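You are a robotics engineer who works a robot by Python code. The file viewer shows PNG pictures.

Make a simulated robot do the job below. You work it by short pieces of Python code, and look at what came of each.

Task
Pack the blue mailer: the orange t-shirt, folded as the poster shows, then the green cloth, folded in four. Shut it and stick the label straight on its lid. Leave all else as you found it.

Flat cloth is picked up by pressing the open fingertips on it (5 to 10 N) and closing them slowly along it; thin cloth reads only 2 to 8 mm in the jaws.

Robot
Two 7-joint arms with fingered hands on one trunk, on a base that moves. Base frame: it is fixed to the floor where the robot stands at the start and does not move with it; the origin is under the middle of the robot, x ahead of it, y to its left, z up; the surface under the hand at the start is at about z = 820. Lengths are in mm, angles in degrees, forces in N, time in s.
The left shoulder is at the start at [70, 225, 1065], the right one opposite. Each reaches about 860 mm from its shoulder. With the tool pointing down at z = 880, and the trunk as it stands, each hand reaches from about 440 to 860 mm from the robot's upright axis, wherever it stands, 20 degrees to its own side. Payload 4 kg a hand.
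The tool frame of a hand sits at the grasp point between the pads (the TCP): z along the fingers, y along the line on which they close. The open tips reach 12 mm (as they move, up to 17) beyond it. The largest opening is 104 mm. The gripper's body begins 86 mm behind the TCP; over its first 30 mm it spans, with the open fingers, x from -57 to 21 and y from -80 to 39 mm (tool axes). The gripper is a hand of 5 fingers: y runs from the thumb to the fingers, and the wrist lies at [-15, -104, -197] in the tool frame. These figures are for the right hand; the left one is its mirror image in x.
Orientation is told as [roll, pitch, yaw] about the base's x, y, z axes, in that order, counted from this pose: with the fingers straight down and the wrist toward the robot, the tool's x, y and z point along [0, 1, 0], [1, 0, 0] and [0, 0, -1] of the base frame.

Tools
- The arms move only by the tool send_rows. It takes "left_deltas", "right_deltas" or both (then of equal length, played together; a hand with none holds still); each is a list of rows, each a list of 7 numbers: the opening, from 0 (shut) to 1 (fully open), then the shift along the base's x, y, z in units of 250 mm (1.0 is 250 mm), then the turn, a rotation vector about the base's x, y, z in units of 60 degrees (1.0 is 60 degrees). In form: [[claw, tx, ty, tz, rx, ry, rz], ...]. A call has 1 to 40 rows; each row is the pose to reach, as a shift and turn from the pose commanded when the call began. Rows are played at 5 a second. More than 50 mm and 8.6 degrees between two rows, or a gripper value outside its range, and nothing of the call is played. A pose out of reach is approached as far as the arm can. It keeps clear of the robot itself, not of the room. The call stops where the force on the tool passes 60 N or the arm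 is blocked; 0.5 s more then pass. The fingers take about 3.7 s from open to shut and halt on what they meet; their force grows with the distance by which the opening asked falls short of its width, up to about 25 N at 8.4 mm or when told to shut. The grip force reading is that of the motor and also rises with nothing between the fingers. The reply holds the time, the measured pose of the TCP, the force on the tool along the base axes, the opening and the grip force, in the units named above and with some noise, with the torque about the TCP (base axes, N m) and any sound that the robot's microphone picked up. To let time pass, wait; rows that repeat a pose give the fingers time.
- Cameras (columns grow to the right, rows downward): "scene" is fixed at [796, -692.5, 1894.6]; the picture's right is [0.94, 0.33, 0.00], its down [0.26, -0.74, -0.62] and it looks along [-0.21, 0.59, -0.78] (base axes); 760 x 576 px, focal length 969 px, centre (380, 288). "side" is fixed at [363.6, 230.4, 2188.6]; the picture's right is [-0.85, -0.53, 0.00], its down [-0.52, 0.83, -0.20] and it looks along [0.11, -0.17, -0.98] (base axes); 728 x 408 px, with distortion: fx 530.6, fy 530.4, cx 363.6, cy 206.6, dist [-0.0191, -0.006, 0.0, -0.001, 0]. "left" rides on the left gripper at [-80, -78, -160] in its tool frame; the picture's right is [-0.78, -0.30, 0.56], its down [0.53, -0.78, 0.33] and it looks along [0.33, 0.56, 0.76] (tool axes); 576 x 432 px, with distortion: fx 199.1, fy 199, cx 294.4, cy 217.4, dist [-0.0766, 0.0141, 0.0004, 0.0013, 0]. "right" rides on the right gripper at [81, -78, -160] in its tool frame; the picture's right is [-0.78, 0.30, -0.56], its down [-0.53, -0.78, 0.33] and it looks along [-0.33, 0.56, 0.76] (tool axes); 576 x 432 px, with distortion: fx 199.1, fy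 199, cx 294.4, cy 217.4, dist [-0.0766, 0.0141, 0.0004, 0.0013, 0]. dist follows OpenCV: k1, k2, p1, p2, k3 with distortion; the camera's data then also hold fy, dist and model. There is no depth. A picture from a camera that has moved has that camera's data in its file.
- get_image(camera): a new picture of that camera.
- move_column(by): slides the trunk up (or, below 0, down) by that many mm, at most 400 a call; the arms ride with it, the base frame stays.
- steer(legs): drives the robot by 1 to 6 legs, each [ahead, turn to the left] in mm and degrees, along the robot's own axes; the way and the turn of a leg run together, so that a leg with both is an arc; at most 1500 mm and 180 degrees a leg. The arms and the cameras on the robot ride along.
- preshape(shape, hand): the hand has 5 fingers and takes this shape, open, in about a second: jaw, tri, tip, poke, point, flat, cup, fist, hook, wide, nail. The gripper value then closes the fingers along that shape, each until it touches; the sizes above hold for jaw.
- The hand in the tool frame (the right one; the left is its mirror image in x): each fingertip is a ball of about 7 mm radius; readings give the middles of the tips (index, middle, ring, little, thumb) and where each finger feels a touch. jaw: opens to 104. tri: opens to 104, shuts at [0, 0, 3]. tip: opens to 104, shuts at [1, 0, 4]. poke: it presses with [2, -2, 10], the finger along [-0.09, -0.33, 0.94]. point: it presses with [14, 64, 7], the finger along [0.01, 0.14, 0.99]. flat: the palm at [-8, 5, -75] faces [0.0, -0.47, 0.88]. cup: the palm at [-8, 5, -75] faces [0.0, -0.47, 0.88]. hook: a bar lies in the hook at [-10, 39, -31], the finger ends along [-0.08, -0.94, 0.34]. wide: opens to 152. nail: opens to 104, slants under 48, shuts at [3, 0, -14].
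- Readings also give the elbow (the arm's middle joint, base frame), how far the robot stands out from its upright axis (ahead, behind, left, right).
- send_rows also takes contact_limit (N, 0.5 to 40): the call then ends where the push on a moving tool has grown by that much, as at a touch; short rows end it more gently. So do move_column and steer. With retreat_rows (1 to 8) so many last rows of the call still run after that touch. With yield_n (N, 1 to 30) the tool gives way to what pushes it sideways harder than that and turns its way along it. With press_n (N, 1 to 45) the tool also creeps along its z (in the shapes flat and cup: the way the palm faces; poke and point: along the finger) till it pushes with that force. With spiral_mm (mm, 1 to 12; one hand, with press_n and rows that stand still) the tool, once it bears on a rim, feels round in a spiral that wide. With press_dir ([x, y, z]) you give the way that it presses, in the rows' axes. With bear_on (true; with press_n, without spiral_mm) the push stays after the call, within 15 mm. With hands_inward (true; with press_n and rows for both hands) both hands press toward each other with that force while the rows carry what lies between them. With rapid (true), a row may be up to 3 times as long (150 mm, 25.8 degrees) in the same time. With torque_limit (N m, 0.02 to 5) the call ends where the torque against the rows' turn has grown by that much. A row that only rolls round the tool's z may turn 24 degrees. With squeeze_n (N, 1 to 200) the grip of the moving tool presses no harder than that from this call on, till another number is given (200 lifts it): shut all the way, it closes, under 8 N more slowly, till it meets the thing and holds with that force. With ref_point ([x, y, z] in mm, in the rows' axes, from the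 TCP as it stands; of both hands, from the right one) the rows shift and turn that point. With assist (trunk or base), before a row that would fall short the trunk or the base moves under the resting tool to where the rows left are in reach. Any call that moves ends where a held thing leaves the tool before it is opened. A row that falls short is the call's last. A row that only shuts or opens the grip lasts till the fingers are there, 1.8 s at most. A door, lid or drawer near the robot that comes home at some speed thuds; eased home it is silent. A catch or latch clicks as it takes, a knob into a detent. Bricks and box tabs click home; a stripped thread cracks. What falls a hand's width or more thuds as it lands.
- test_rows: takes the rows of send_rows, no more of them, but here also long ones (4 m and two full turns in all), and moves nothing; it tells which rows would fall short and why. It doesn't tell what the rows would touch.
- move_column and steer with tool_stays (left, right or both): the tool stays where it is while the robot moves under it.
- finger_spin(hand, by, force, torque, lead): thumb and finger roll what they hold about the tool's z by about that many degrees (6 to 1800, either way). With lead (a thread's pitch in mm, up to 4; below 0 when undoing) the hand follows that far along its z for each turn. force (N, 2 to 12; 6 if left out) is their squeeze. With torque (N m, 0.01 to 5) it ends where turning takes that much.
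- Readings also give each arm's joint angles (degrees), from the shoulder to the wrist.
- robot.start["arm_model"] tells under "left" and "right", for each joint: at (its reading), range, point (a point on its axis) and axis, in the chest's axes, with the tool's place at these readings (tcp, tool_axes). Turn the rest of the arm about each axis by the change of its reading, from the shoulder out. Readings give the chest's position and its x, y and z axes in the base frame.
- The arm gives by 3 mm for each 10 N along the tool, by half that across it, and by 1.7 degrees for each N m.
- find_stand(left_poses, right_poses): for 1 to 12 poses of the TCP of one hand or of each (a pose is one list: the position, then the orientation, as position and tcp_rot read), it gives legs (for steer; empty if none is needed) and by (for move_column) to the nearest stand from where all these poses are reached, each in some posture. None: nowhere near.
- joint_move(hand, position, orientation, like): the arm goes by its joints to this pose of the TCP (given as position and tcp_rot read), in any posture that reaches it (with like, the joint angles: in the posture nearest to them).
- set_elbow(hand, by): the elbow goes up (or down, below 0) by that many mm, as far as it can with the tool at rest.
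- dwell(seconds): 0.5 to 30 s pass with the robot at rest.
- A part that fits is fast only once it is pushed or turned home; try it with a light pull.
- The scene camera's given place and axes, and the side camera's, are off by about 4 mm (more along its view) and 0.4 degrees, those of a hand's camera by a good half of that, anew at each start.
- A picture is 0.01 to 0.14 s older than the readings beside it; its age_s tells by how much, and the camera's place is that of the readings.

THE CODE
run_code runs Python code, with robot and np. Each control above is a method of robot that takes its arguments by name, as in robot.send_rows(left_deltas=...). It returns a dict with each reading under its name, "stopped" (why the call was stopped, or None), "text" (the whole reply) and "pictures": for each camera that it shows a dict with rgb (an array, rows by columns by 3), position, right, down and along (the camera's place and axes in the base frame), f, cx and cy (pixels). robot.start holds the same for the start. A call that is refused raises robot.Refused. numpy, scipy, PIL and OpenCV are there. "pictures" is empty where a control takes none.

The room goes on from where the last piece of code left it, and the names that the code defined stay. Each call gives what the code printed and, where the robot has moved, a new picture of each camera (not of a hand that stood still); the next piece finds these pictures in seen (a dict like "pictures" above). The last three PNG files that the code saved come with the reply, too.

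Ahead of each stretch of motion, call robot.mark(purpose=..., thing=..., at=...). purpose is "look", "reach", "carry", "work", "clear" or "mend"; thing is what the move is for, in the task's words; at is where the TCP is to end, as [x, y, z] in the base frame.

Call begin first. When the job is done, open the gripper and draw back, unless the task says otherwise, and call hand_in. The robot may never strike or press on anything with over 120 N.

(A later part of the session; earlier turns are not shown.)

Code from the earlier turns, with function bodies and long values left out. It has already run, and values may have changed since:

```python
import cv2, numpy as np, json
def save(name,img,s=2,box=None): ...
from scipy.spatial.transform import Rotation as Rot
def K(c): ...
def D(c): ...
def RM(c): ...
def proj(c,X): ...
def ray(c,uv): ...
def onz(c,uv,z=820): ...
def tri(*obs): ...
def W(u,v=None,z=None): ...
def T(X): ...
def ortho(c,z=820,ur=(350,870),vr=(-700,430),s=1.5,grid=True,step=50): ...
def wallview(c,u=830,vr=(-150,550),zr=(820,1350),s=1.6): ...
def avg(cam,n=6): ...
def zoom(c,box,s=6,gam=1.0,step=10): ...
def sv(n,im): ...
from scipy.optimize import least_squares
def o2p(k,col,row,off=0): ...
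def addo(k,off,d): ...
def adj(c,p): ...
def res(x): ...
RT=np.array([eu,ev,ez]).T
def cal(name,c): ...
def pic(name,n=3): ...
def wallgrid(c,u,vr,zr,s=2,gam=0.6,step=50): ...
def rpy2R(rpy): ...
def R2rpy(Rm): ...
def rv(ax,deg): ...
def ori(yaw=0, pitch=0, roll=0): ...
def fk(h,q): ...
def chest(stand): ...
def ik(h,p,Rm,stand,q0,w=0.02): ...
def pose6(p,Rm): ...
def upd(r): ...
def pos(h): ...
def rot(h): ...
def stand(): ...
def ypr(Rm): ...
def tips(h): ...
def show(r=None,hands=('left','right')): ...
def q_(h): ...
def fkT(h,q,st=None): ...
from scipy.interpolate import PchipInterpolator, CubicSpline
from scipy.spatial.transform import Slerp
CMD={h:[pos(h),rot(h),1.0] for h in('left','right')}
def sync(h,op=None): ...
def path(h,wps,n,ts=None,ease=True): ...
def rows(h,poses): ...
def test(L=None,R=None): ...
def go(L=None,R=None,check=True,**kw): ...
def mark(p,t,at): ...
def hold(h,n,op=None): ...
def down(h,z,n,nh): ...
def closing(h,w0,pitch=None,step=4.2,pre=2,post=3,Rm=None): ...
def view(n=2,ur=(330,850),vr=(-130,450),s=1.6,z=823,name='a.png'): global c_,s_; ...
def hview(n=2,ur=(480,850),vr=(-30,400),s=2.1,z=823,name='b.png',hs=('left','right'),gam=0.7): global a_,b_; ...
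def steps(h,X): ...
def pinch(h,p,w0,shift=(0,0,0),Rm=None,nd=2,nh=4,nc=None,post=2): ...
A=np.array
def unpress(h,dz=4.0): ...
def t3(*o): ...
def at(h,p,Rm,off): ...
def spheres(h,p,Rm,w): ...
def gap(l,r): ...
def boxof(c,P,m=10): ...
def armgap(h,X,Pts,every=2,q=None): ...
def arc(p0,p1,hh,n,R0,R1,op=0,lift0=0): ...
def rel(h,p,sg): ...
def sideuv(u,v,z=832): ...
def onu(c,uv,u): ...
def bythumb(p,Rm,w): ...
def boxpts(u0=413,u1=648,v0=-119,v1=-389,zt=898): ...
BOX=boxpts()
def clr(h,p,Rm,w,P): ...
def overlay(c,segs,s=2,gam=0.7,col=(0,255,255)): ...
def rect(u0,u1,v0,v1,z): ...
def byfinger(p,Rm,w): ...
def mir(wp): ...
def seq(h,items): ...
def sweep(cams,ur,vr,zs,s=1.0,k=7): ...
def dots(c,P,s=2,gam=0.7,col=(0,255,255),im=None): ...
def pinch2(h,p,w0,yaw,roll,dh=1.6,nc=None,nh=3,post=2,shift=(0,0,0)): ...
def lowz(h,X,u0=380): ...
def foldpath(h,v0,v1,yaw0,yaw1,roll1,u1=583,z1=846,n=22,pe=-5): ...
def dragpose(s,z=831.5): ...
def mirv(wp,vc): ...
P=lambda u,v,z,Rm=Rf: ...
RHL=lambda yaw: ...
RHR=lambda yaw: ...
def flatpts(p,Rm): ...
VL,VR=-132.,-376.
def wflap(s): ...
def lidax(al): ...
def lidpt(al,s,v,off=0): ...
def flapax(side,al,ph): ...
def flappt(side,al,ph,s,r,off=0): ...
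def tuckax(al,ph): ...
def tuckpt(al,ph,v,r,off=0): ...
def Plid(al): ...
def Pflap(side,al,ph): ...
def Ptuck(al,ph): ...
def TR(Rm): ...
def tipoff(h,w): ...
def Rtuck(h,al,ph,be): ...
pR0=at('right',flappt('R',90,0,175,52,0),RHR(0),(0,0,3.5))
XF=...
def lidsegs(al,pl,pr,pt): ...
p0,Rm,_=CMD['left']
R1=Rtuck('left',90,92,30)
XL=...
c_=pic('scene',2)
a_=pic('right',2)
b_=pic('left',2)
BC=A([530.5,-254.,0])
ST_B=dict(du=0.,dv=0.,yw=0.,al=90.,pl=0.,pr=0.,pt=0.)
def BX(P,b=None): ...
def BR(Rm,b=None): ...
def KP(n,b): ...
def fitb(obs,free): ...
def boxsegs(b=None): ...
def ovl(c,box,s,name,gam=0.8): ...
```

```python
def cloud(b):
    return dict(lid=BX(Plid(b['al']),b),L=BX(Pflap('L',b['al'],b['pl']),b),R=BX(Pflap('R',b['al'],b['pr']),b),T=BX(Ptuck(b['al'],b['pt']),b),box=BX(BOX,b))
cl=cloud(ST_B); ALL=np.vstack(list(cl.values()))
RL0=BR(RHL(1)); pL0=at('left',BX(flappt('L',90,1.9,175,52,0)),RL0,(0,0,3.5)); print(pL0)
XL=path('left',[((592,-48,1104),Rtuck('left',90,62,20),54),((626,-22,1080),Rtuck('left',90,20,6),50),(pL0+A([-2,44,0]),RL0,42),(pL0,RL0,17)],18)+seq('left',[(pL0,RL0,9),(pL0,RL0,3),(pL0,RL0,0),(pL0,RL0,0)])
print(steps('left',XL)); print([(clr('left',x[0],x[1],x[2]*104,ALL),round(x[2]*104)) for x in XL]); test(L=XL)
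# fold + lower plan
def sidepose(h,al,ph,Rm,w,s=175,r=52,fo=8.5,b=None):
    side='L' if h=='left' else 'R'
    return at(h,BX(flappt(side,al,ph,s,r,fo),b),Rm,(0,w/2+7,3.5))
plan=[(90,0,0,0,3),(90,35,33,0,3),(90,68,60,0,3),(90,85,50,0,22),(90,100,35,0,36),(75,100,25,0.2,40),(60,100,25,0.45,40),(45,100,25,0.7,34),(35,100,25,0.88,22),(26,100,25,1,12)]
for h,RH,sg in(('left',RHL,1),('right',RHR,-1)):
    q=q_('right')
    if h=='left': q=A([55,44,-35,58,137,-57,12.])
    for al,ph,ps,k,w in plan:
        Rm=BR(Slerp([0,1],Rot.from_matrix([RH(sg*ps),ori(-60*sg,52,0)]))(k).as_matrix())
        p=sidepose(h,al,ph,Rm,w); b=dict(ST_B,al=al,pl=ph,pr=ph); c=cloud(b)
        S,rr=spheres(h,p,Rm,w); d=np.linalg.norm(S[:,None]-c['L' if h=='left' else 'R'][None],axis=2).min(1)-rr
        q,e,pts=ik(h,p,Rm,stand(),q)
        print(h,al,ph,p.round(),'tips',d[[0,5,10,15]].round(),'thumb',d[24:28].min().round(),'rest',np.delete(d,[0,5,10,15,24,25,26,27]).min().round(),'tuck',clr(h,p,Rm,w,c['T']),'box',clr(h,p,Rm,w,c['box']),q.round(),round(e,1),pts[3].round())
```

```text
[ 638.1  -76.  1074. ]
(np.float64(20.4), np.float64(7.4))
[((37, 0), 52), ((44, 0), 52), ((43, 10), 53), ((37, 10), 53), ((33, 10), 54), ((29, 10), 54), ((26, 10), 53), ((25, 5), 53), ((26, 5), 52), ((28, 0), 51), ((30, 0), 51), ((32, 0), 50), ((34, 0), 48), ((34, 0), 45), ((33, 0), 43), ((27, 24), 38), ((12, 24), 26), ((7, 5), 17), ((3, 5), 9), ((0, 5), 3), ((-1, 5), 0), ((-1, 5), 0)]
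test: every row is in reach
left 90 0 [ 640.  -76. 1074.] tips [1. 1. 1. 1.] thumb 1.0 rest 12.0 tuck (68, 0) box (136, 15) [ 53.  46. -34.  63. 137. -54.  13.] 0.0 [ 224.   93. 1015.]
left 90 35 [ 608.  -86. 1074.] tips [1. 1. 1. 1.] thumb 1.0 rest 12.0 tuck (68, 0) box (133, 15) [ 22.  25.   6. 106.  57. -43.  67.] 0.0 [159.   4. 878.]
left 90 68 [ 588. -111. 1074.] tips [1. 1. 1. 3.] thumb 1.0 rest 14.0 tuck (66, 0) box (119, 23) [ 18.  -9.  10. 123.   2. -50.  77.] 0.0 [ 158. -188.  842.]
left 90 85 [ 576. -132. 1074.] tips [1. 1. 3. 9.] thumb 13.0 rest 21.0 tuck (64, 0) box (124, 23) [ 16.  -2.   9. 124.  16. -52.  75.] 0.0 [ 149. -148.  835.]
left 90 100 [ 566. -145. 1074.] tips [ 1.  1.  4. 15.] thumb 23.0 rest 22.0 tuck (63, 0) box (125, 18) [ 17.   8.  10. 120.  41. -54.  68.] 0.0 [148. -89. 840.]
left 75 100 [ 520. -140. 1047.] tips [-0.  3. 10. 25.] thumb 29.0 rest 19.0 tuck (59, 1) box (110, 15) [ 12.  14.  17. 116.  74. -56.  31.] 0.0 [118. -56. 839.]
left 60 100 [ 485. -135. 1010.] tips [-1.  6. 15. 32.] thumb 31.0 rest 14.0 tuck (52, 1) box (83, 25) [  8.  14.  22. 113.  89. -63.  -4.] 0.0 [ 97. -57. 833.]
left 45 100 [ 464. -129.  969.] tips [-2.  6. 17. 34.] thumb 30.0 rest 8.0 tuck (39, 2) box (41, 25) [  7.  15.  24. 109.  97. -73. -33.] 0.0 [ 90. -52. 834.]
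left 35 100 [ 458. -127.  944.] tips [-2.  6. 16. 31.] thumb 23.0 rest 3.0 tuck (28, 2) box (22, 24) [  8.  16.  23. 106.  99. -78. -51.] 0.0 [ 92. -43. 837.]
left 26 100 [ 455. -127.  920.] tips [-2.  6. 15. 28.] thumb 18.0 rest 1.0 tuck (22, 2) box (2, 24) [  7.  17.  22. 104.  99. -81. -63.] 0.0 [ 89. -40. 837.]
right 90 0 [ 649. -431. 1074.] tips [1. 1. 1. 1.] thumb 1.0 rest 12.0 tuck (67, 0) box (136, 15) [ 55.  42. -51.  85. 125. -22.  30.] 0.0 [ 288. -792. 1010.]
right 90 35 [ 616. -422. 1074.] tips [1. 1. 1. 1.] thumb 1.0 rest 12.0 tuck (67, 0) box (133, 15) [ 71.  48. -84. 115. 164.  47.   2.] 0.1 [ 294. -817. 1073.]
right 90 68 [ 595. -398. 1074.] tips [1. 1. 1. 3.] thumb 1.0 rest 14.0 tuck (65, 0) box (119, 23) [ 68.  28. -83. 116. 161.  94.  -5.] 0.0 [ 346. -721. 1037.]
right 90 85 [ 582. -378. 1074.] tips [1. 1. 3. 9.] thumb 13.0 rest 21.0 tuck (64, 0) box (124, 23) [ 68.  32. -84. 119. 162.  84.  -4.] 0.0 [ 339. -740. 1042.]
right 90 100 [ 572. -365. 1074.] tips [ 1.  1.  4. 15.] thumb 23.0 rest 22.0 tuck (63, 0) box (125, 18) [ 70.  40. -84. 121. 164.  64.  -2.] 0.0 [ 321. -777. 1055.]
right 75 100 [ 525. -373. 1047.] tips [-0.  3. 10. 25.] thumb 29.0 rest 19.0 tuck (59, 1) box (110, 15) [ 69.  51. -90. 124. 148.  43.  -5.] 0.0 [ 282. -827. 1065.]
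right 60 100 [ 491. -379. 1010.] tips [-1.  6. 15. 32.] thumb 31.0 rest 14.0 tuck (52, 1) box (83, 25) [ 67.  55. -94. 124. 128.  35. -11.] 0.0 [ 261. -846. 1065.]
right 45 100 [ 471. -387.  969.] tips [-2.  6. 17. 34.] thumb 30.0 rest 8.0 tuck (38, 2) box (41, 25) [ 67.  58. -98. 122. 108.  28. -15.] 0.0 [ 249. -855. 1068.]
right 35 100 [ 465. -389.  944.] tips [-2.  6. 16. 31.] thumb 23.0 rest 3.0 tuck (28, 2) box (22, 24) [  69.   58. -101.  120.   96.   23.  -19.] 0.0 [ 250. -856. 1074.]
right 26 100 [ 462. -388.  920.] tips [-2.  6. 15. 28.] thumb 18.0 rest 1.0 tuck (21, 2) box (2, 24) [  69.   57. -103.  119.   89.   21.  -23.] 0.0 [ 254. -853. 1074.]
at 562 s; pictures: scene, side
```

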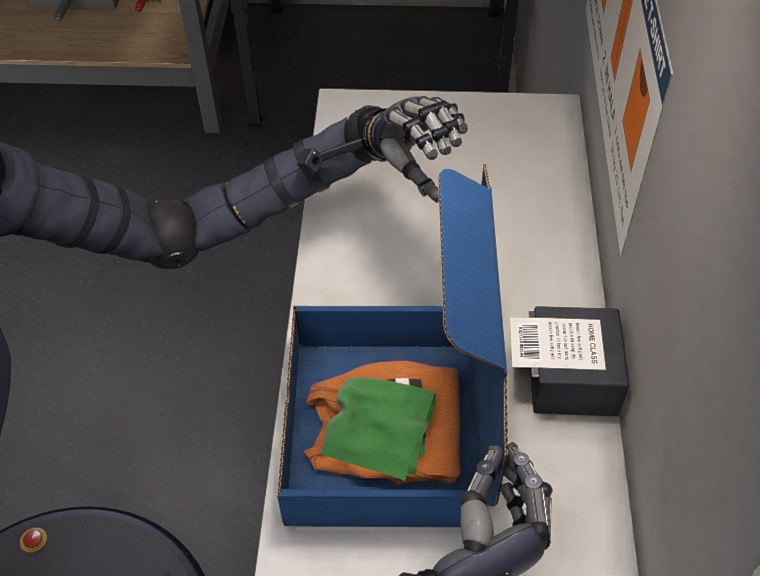

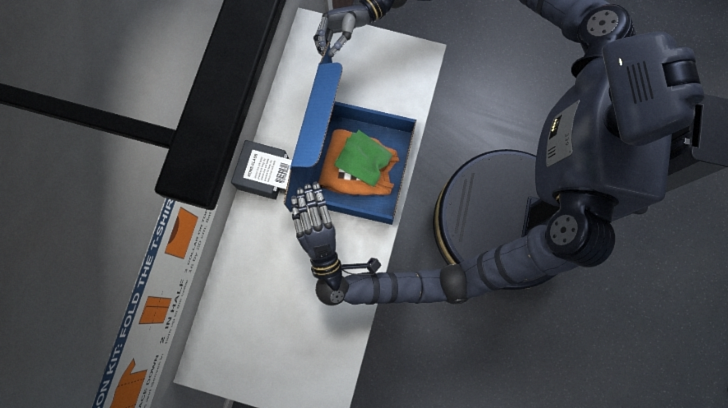

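```python
mark('reach','mailer left side flap',pL0)
r=go(L=XL,check=False,squeeze_n=12)
def foldrows(h,keys,n):
    RH,sg=(RHL,1) if h=='left' else (RHR,-1)
    K=A(keys,float); out=[]
    for t in np.linspace(0,K[-1,0],n+1)[1:]:
        ph,ps,w=[float(PchipInterpolator(K[:,0],K[:,i])(t)) for i in(1,2,3)]
        Rm=BR(RH(sg*ps)); out.append((sidepose(h,90,ph,Rm,max(w,3)),Rm,w/104))
    return out
keys=[(0,0,0,0),(1,5,5,0),(5,36,34,0),(9,66,58,0),(10,72,57,5),(13,90,46,21),(16,101,35,36)]
FL_=foldrows('left',keys,16); FR_=foldrows('right',keys,16)
for X,h,p in((FL_,'left',pL0),(FR_,'right',pR0)):
    d=p-sidepose(h,90,0,BR(RHL(0) if h=='left' else RHR(0)),3); print(d)
print(steps('left',FL_),steps('right',FR_)); print([gap((a[0],a[1],a[2]*104),(b[0],b[1],b[2]*104))[0] for a,b in zip(FL_,FR_)])
test(FL_,FR_)
```

```text
t 567.8 stopped: None
  > left_mean force: [0.91, -0.89, 2.36]
  > left_touch: [[-5.6, 2.3, 3.3], [10.4, 1.5, 2.2], [27.4, 0.9, 1.0], -, [0.1, -0.9, 1.7]]
  > right_mean force: [-0.11, -0.66, -1.76]
  > right_touch: [[6.0, 2.0, 3.1], [-11.6, 1.0, 2.5], [-27.1, 0.9, 0.9], [-42.3, 1.0, -12.0], [0.9, -2.3, 2.6]]
  > left joints allow a turn about the tool's z of: [60.0, -90.0]
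stand [ -20.8 -374.4    2.9 1146. ]
left [ 638.   -76.6 1072.8] ypr [  2.4   0.1 -89.9] F [ 0.5 -1.3  2.2] w 5.0 g 12.1 elbow [224.  82. 994.] q [ 48.  43. -24.  65. 127. -56.  18.]
[-1.8 -0.1  0. ]
[-0.6 -0.7  0. ]
(np.float64(8.2), np.float64(7.8)) (np.float64(8.2), np.float64(7.8))
[np.float64(331.4), np.float64(328.1), np.float64(322.5), np.float64(314.7), np.float64(305.6), np.float64(295.1), np.float64(281.8), np.float64(257.9), np.float64(227.5), np.float64(224.3), np.float64(222.0), np.float64(207.7), np.float64(195.3), np.float64(183.8), np.float64(174.7), np.float64(168.3)]
test: every row is in reach
at 568 s; pictures: scene, left, side
```

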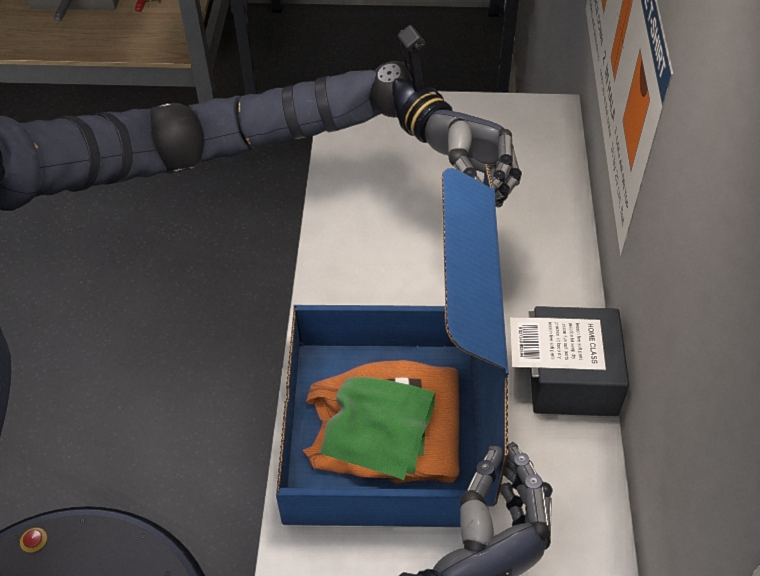

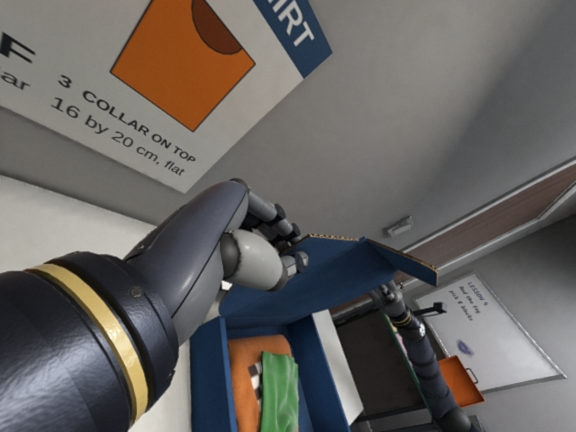

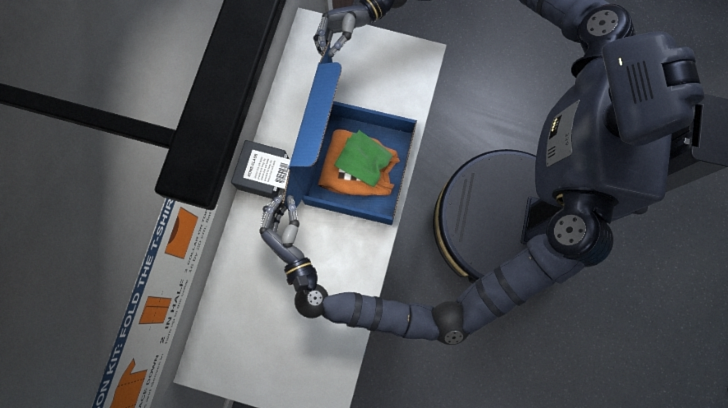

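```python
mark('work','mailer side flaps',FL_[-1][0])
r=go(L=FL_,R=FR_,check=False)
print(tips('left'),tips('right'))
c_=pic('scene',2);a_=pic('right',2);s_=pic('side',2);b_=pic('left',2)
ST_B.update(pl=101,pr=101)
ovl(c_,(260,100,620,560),3,'a.png'); ovl(a_,(100,120,460,432),4,'b.png',0.6); ovl(b_,(140,120,500,432),4,'c.png',0.6)
```

```text
t 572.7 stopped: None
  > left_touch: [[-10.4, 28.3, 12.0], [14.3, 27.9, 10.8], -, -, -]
  > right_touch: [[6.1, 25.1, 9.1], [-11.6, 29.2, 12.4], -, -, -]
  > left joints allow a turn about the tool's z of: [360.0, -120.0]
  > right joints allow a turn about the tool's z of: [110.0, -320.0]
stand [ -20.6 -374.2    2.9 1146.3]
left [ 566.  -144.7 1072.9] ypr [ 37.1  -0.  -89.8] F [0.3 3.4 0.5] w 39.7 g 0.0 elbow [122.  37. 884.] q [ 16.  33.  -6. 121.  32. -38.  99.]
right [ 572.3 -367.8 1072.9] ypr [-34.   -0.1  89.9] F [-1.9 -4.7 -3.6] w 40.8 g 0.1 elbow [ 236. -687.  882.] q [ 30.  20. -38. 121. -12. -53. 131.]
[[ 590.7 -131.4 1078.9]
 [ 590.8 -130.9 1061.6]
 [ 585.7 -129.6 1045.9]
 [ 581.3 -118.6 1029.9]
 [ 547.3 -163.3 1072.7]] [[ 597.8 -380.7 1078.8]
 [ 599.4 -381.4 1062.5]
 [ 594.3 -382.5 1045.9]
 [ 587.3 -392.9 1031.1]
 [ 552.5 -350.9 1072.8]]
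at 574 s; pictures: scene, right, left, side, a.png, b.png, c.png
```

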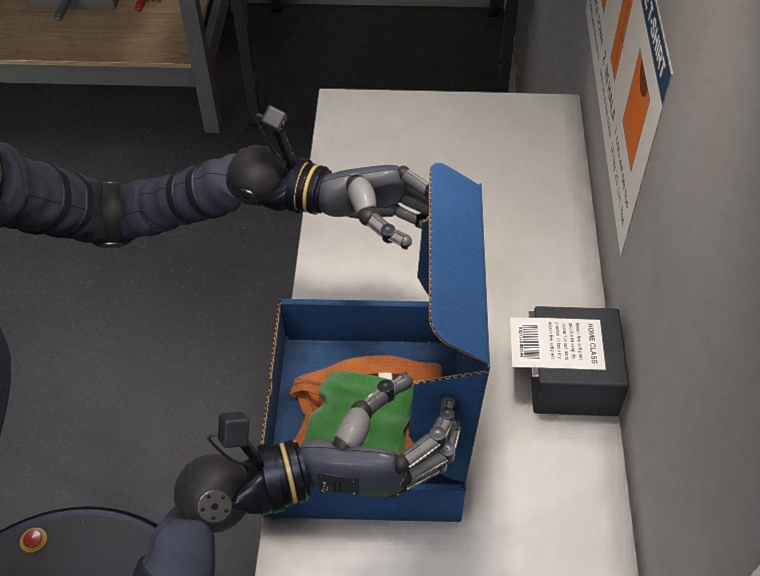

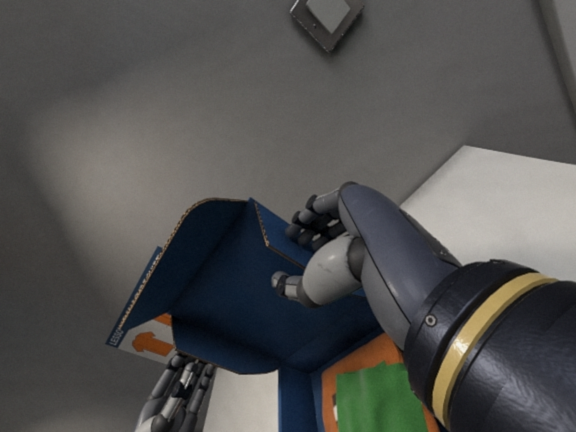

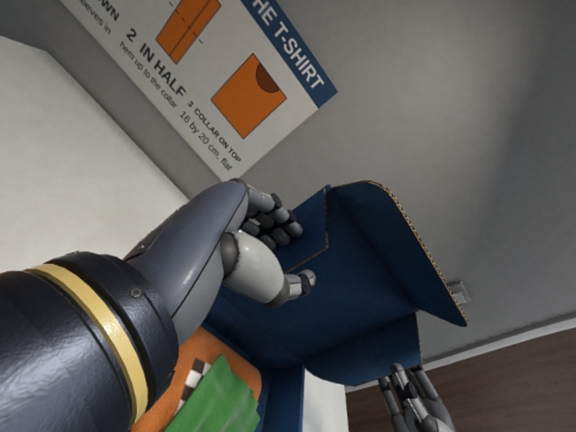

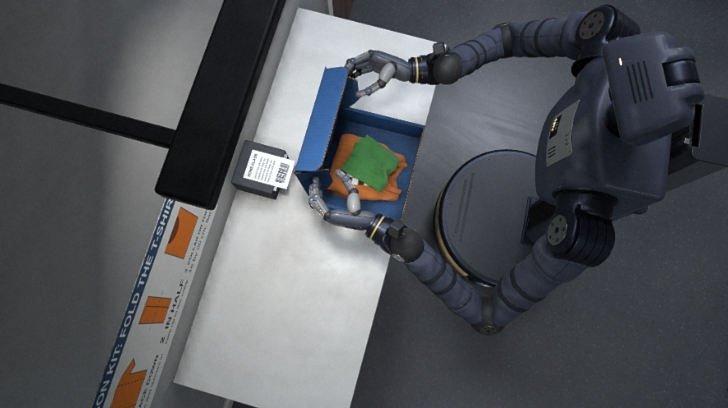

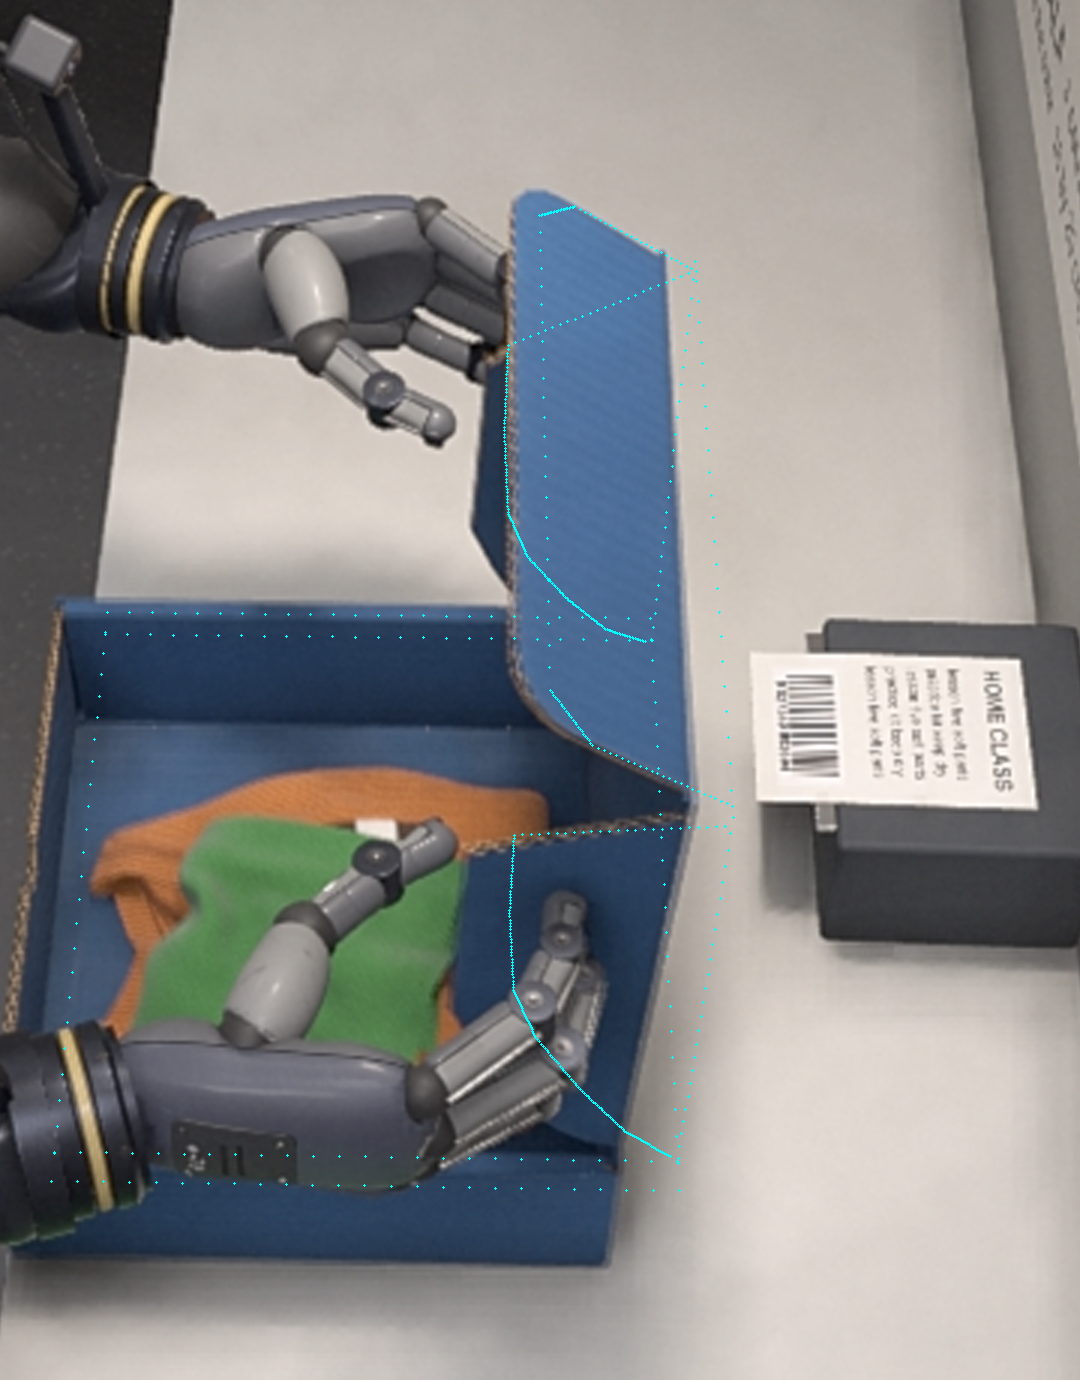

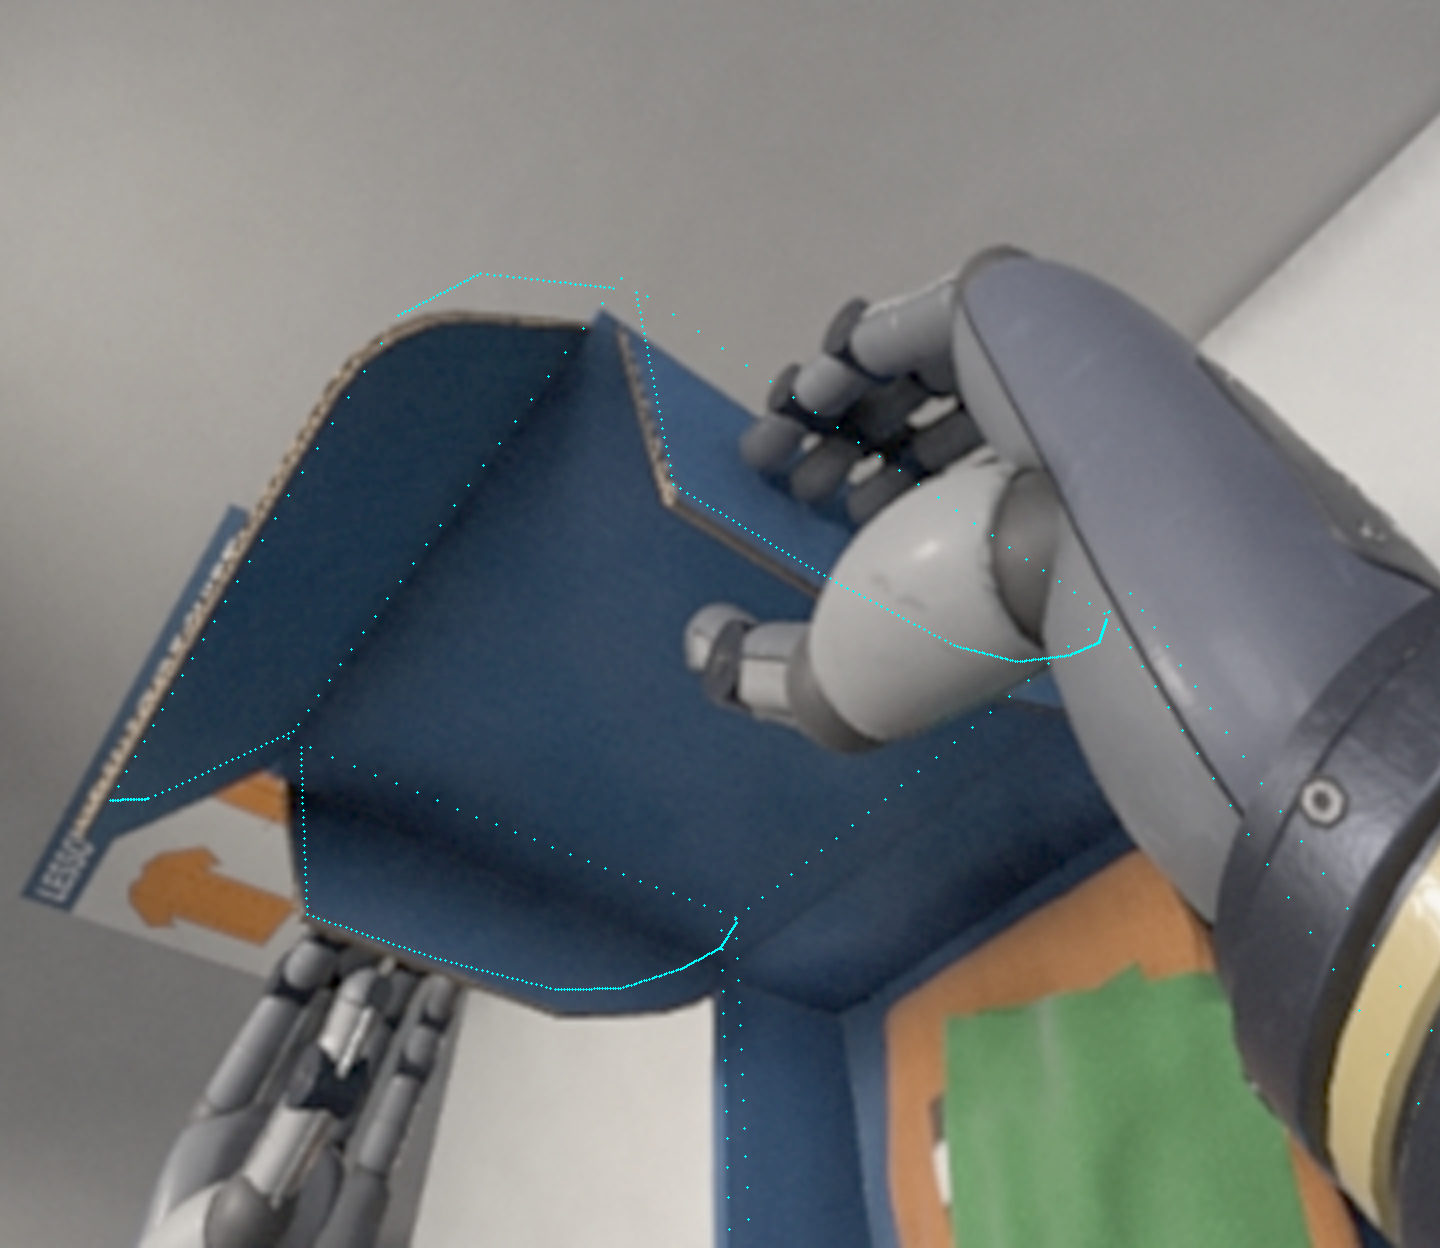

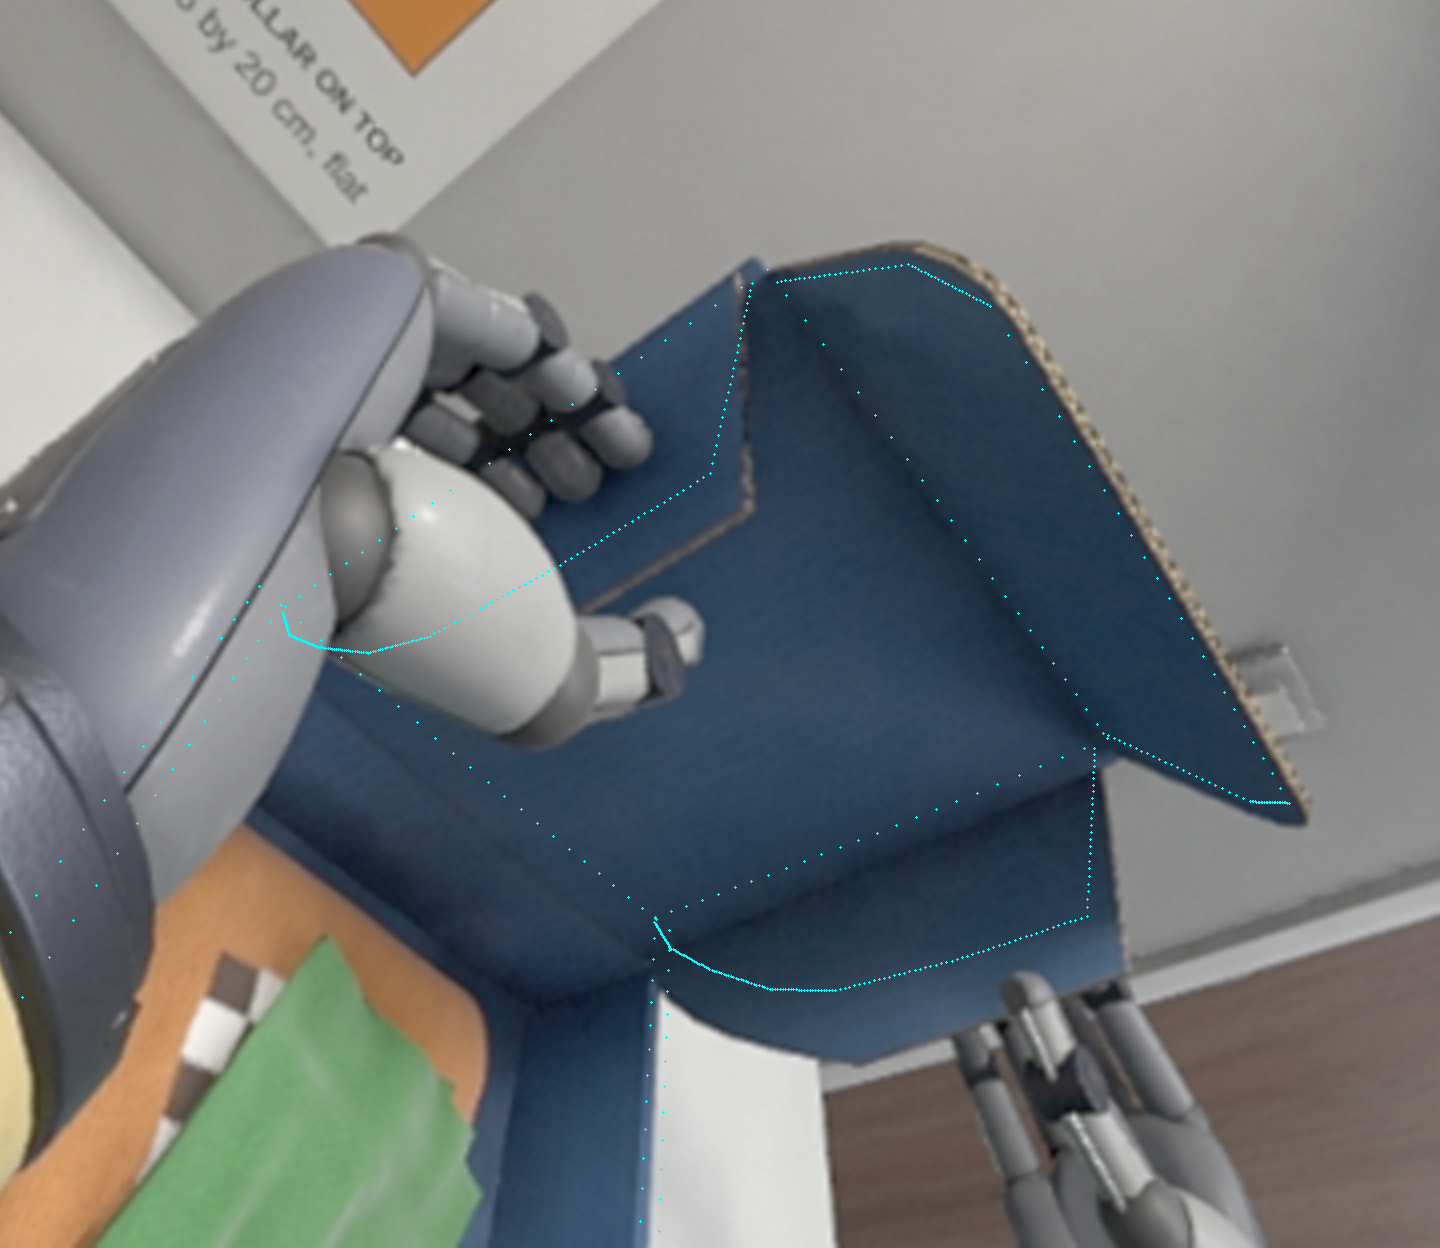

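```python
fitb([(c_,'FL',(280,299)),(c_,'LL',(481,184)),(c_,'LR',(491,368)),(c_,'RRb',(463,521)),(c_,'tL',(434,164)),
      (b_,'LL',(328,185)),(b_,'fL',(327,248)),(b_,'LR',(420,310)),(b_,'fR',(421,362)),
      (a_,'LR',(251,198)),(a_,'fR',(267,245)),(a_,'LL',(168,312)),(a_,'fL',(176,351))],['du','dv','yw','al','pl','pr','pt'])
ovl(c_,(240,100,600,560),3,'a.png'); ovl(a_,(100,120,460,432),4,'b.png',0.6); ovl(s_,(250,30,480,260),6,'c.png',0.7)
def inflap(side,P,b=None):
    b=b or ST_B; o=BX(flappt(side,b['al'],b['pl' if side=='L' else 'pr'],0,0),b); ph=b['pl' if side=='L' else 'pr']
    e=BX(flappt(side,b['al'],ph,1,0),b)-o; d=BX(flappt(side,b['al'],ph,0,1),b)-o; m=BX(flappt(side,b['al'],ph,0,0,1),b)-o
    return ((P-o)@np.c_[e,d,m]).round(1)
print(inflap('L',tips('left')));print(inflap('R',tips('right')))
```

```text
{'du': -25.4, 'dv': 3.7, 'yw': 0.9, 'al': 92.5, 'pl': 114.9, 'pr': 92.0, 'pt': 56.9}
[('FL', (0.1, -0.1)), ('LL', (0.2, -0.7)), ('LR', (-1.0, -0.9)), ('RRb', (-1.3, 1.0)), ('tL', (-1.5, -1.5)), ('LL', (1.3, 1.2)), ('fL', (-1.4, 0.1)), ('LR', (-1.6, -0.9)), ('fR', (-1.4, -0.6)), ('LR', (0.2, -1.7)), ('fR', (1.1, 0.0)), ('LL', (-0.4, -0.5)), ('fL', (-0.6, -1.5))]
[[178.4  36.2  11.9]
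 [161.1  35.2  12. ]
 [145.2  38.6  15.1]
 [129.1  37.2  26.6]
 [170.3  89.    1.9]]
[[178.5  34.3  11.1]
 [162.3  32.   11.7]
 [145.4  36.4  12.8]
 [130.3  42.4  23.4]
 [170.5  79.9 -17.9]]
at 574 s; pictures: a.png, b.png, c.png
```

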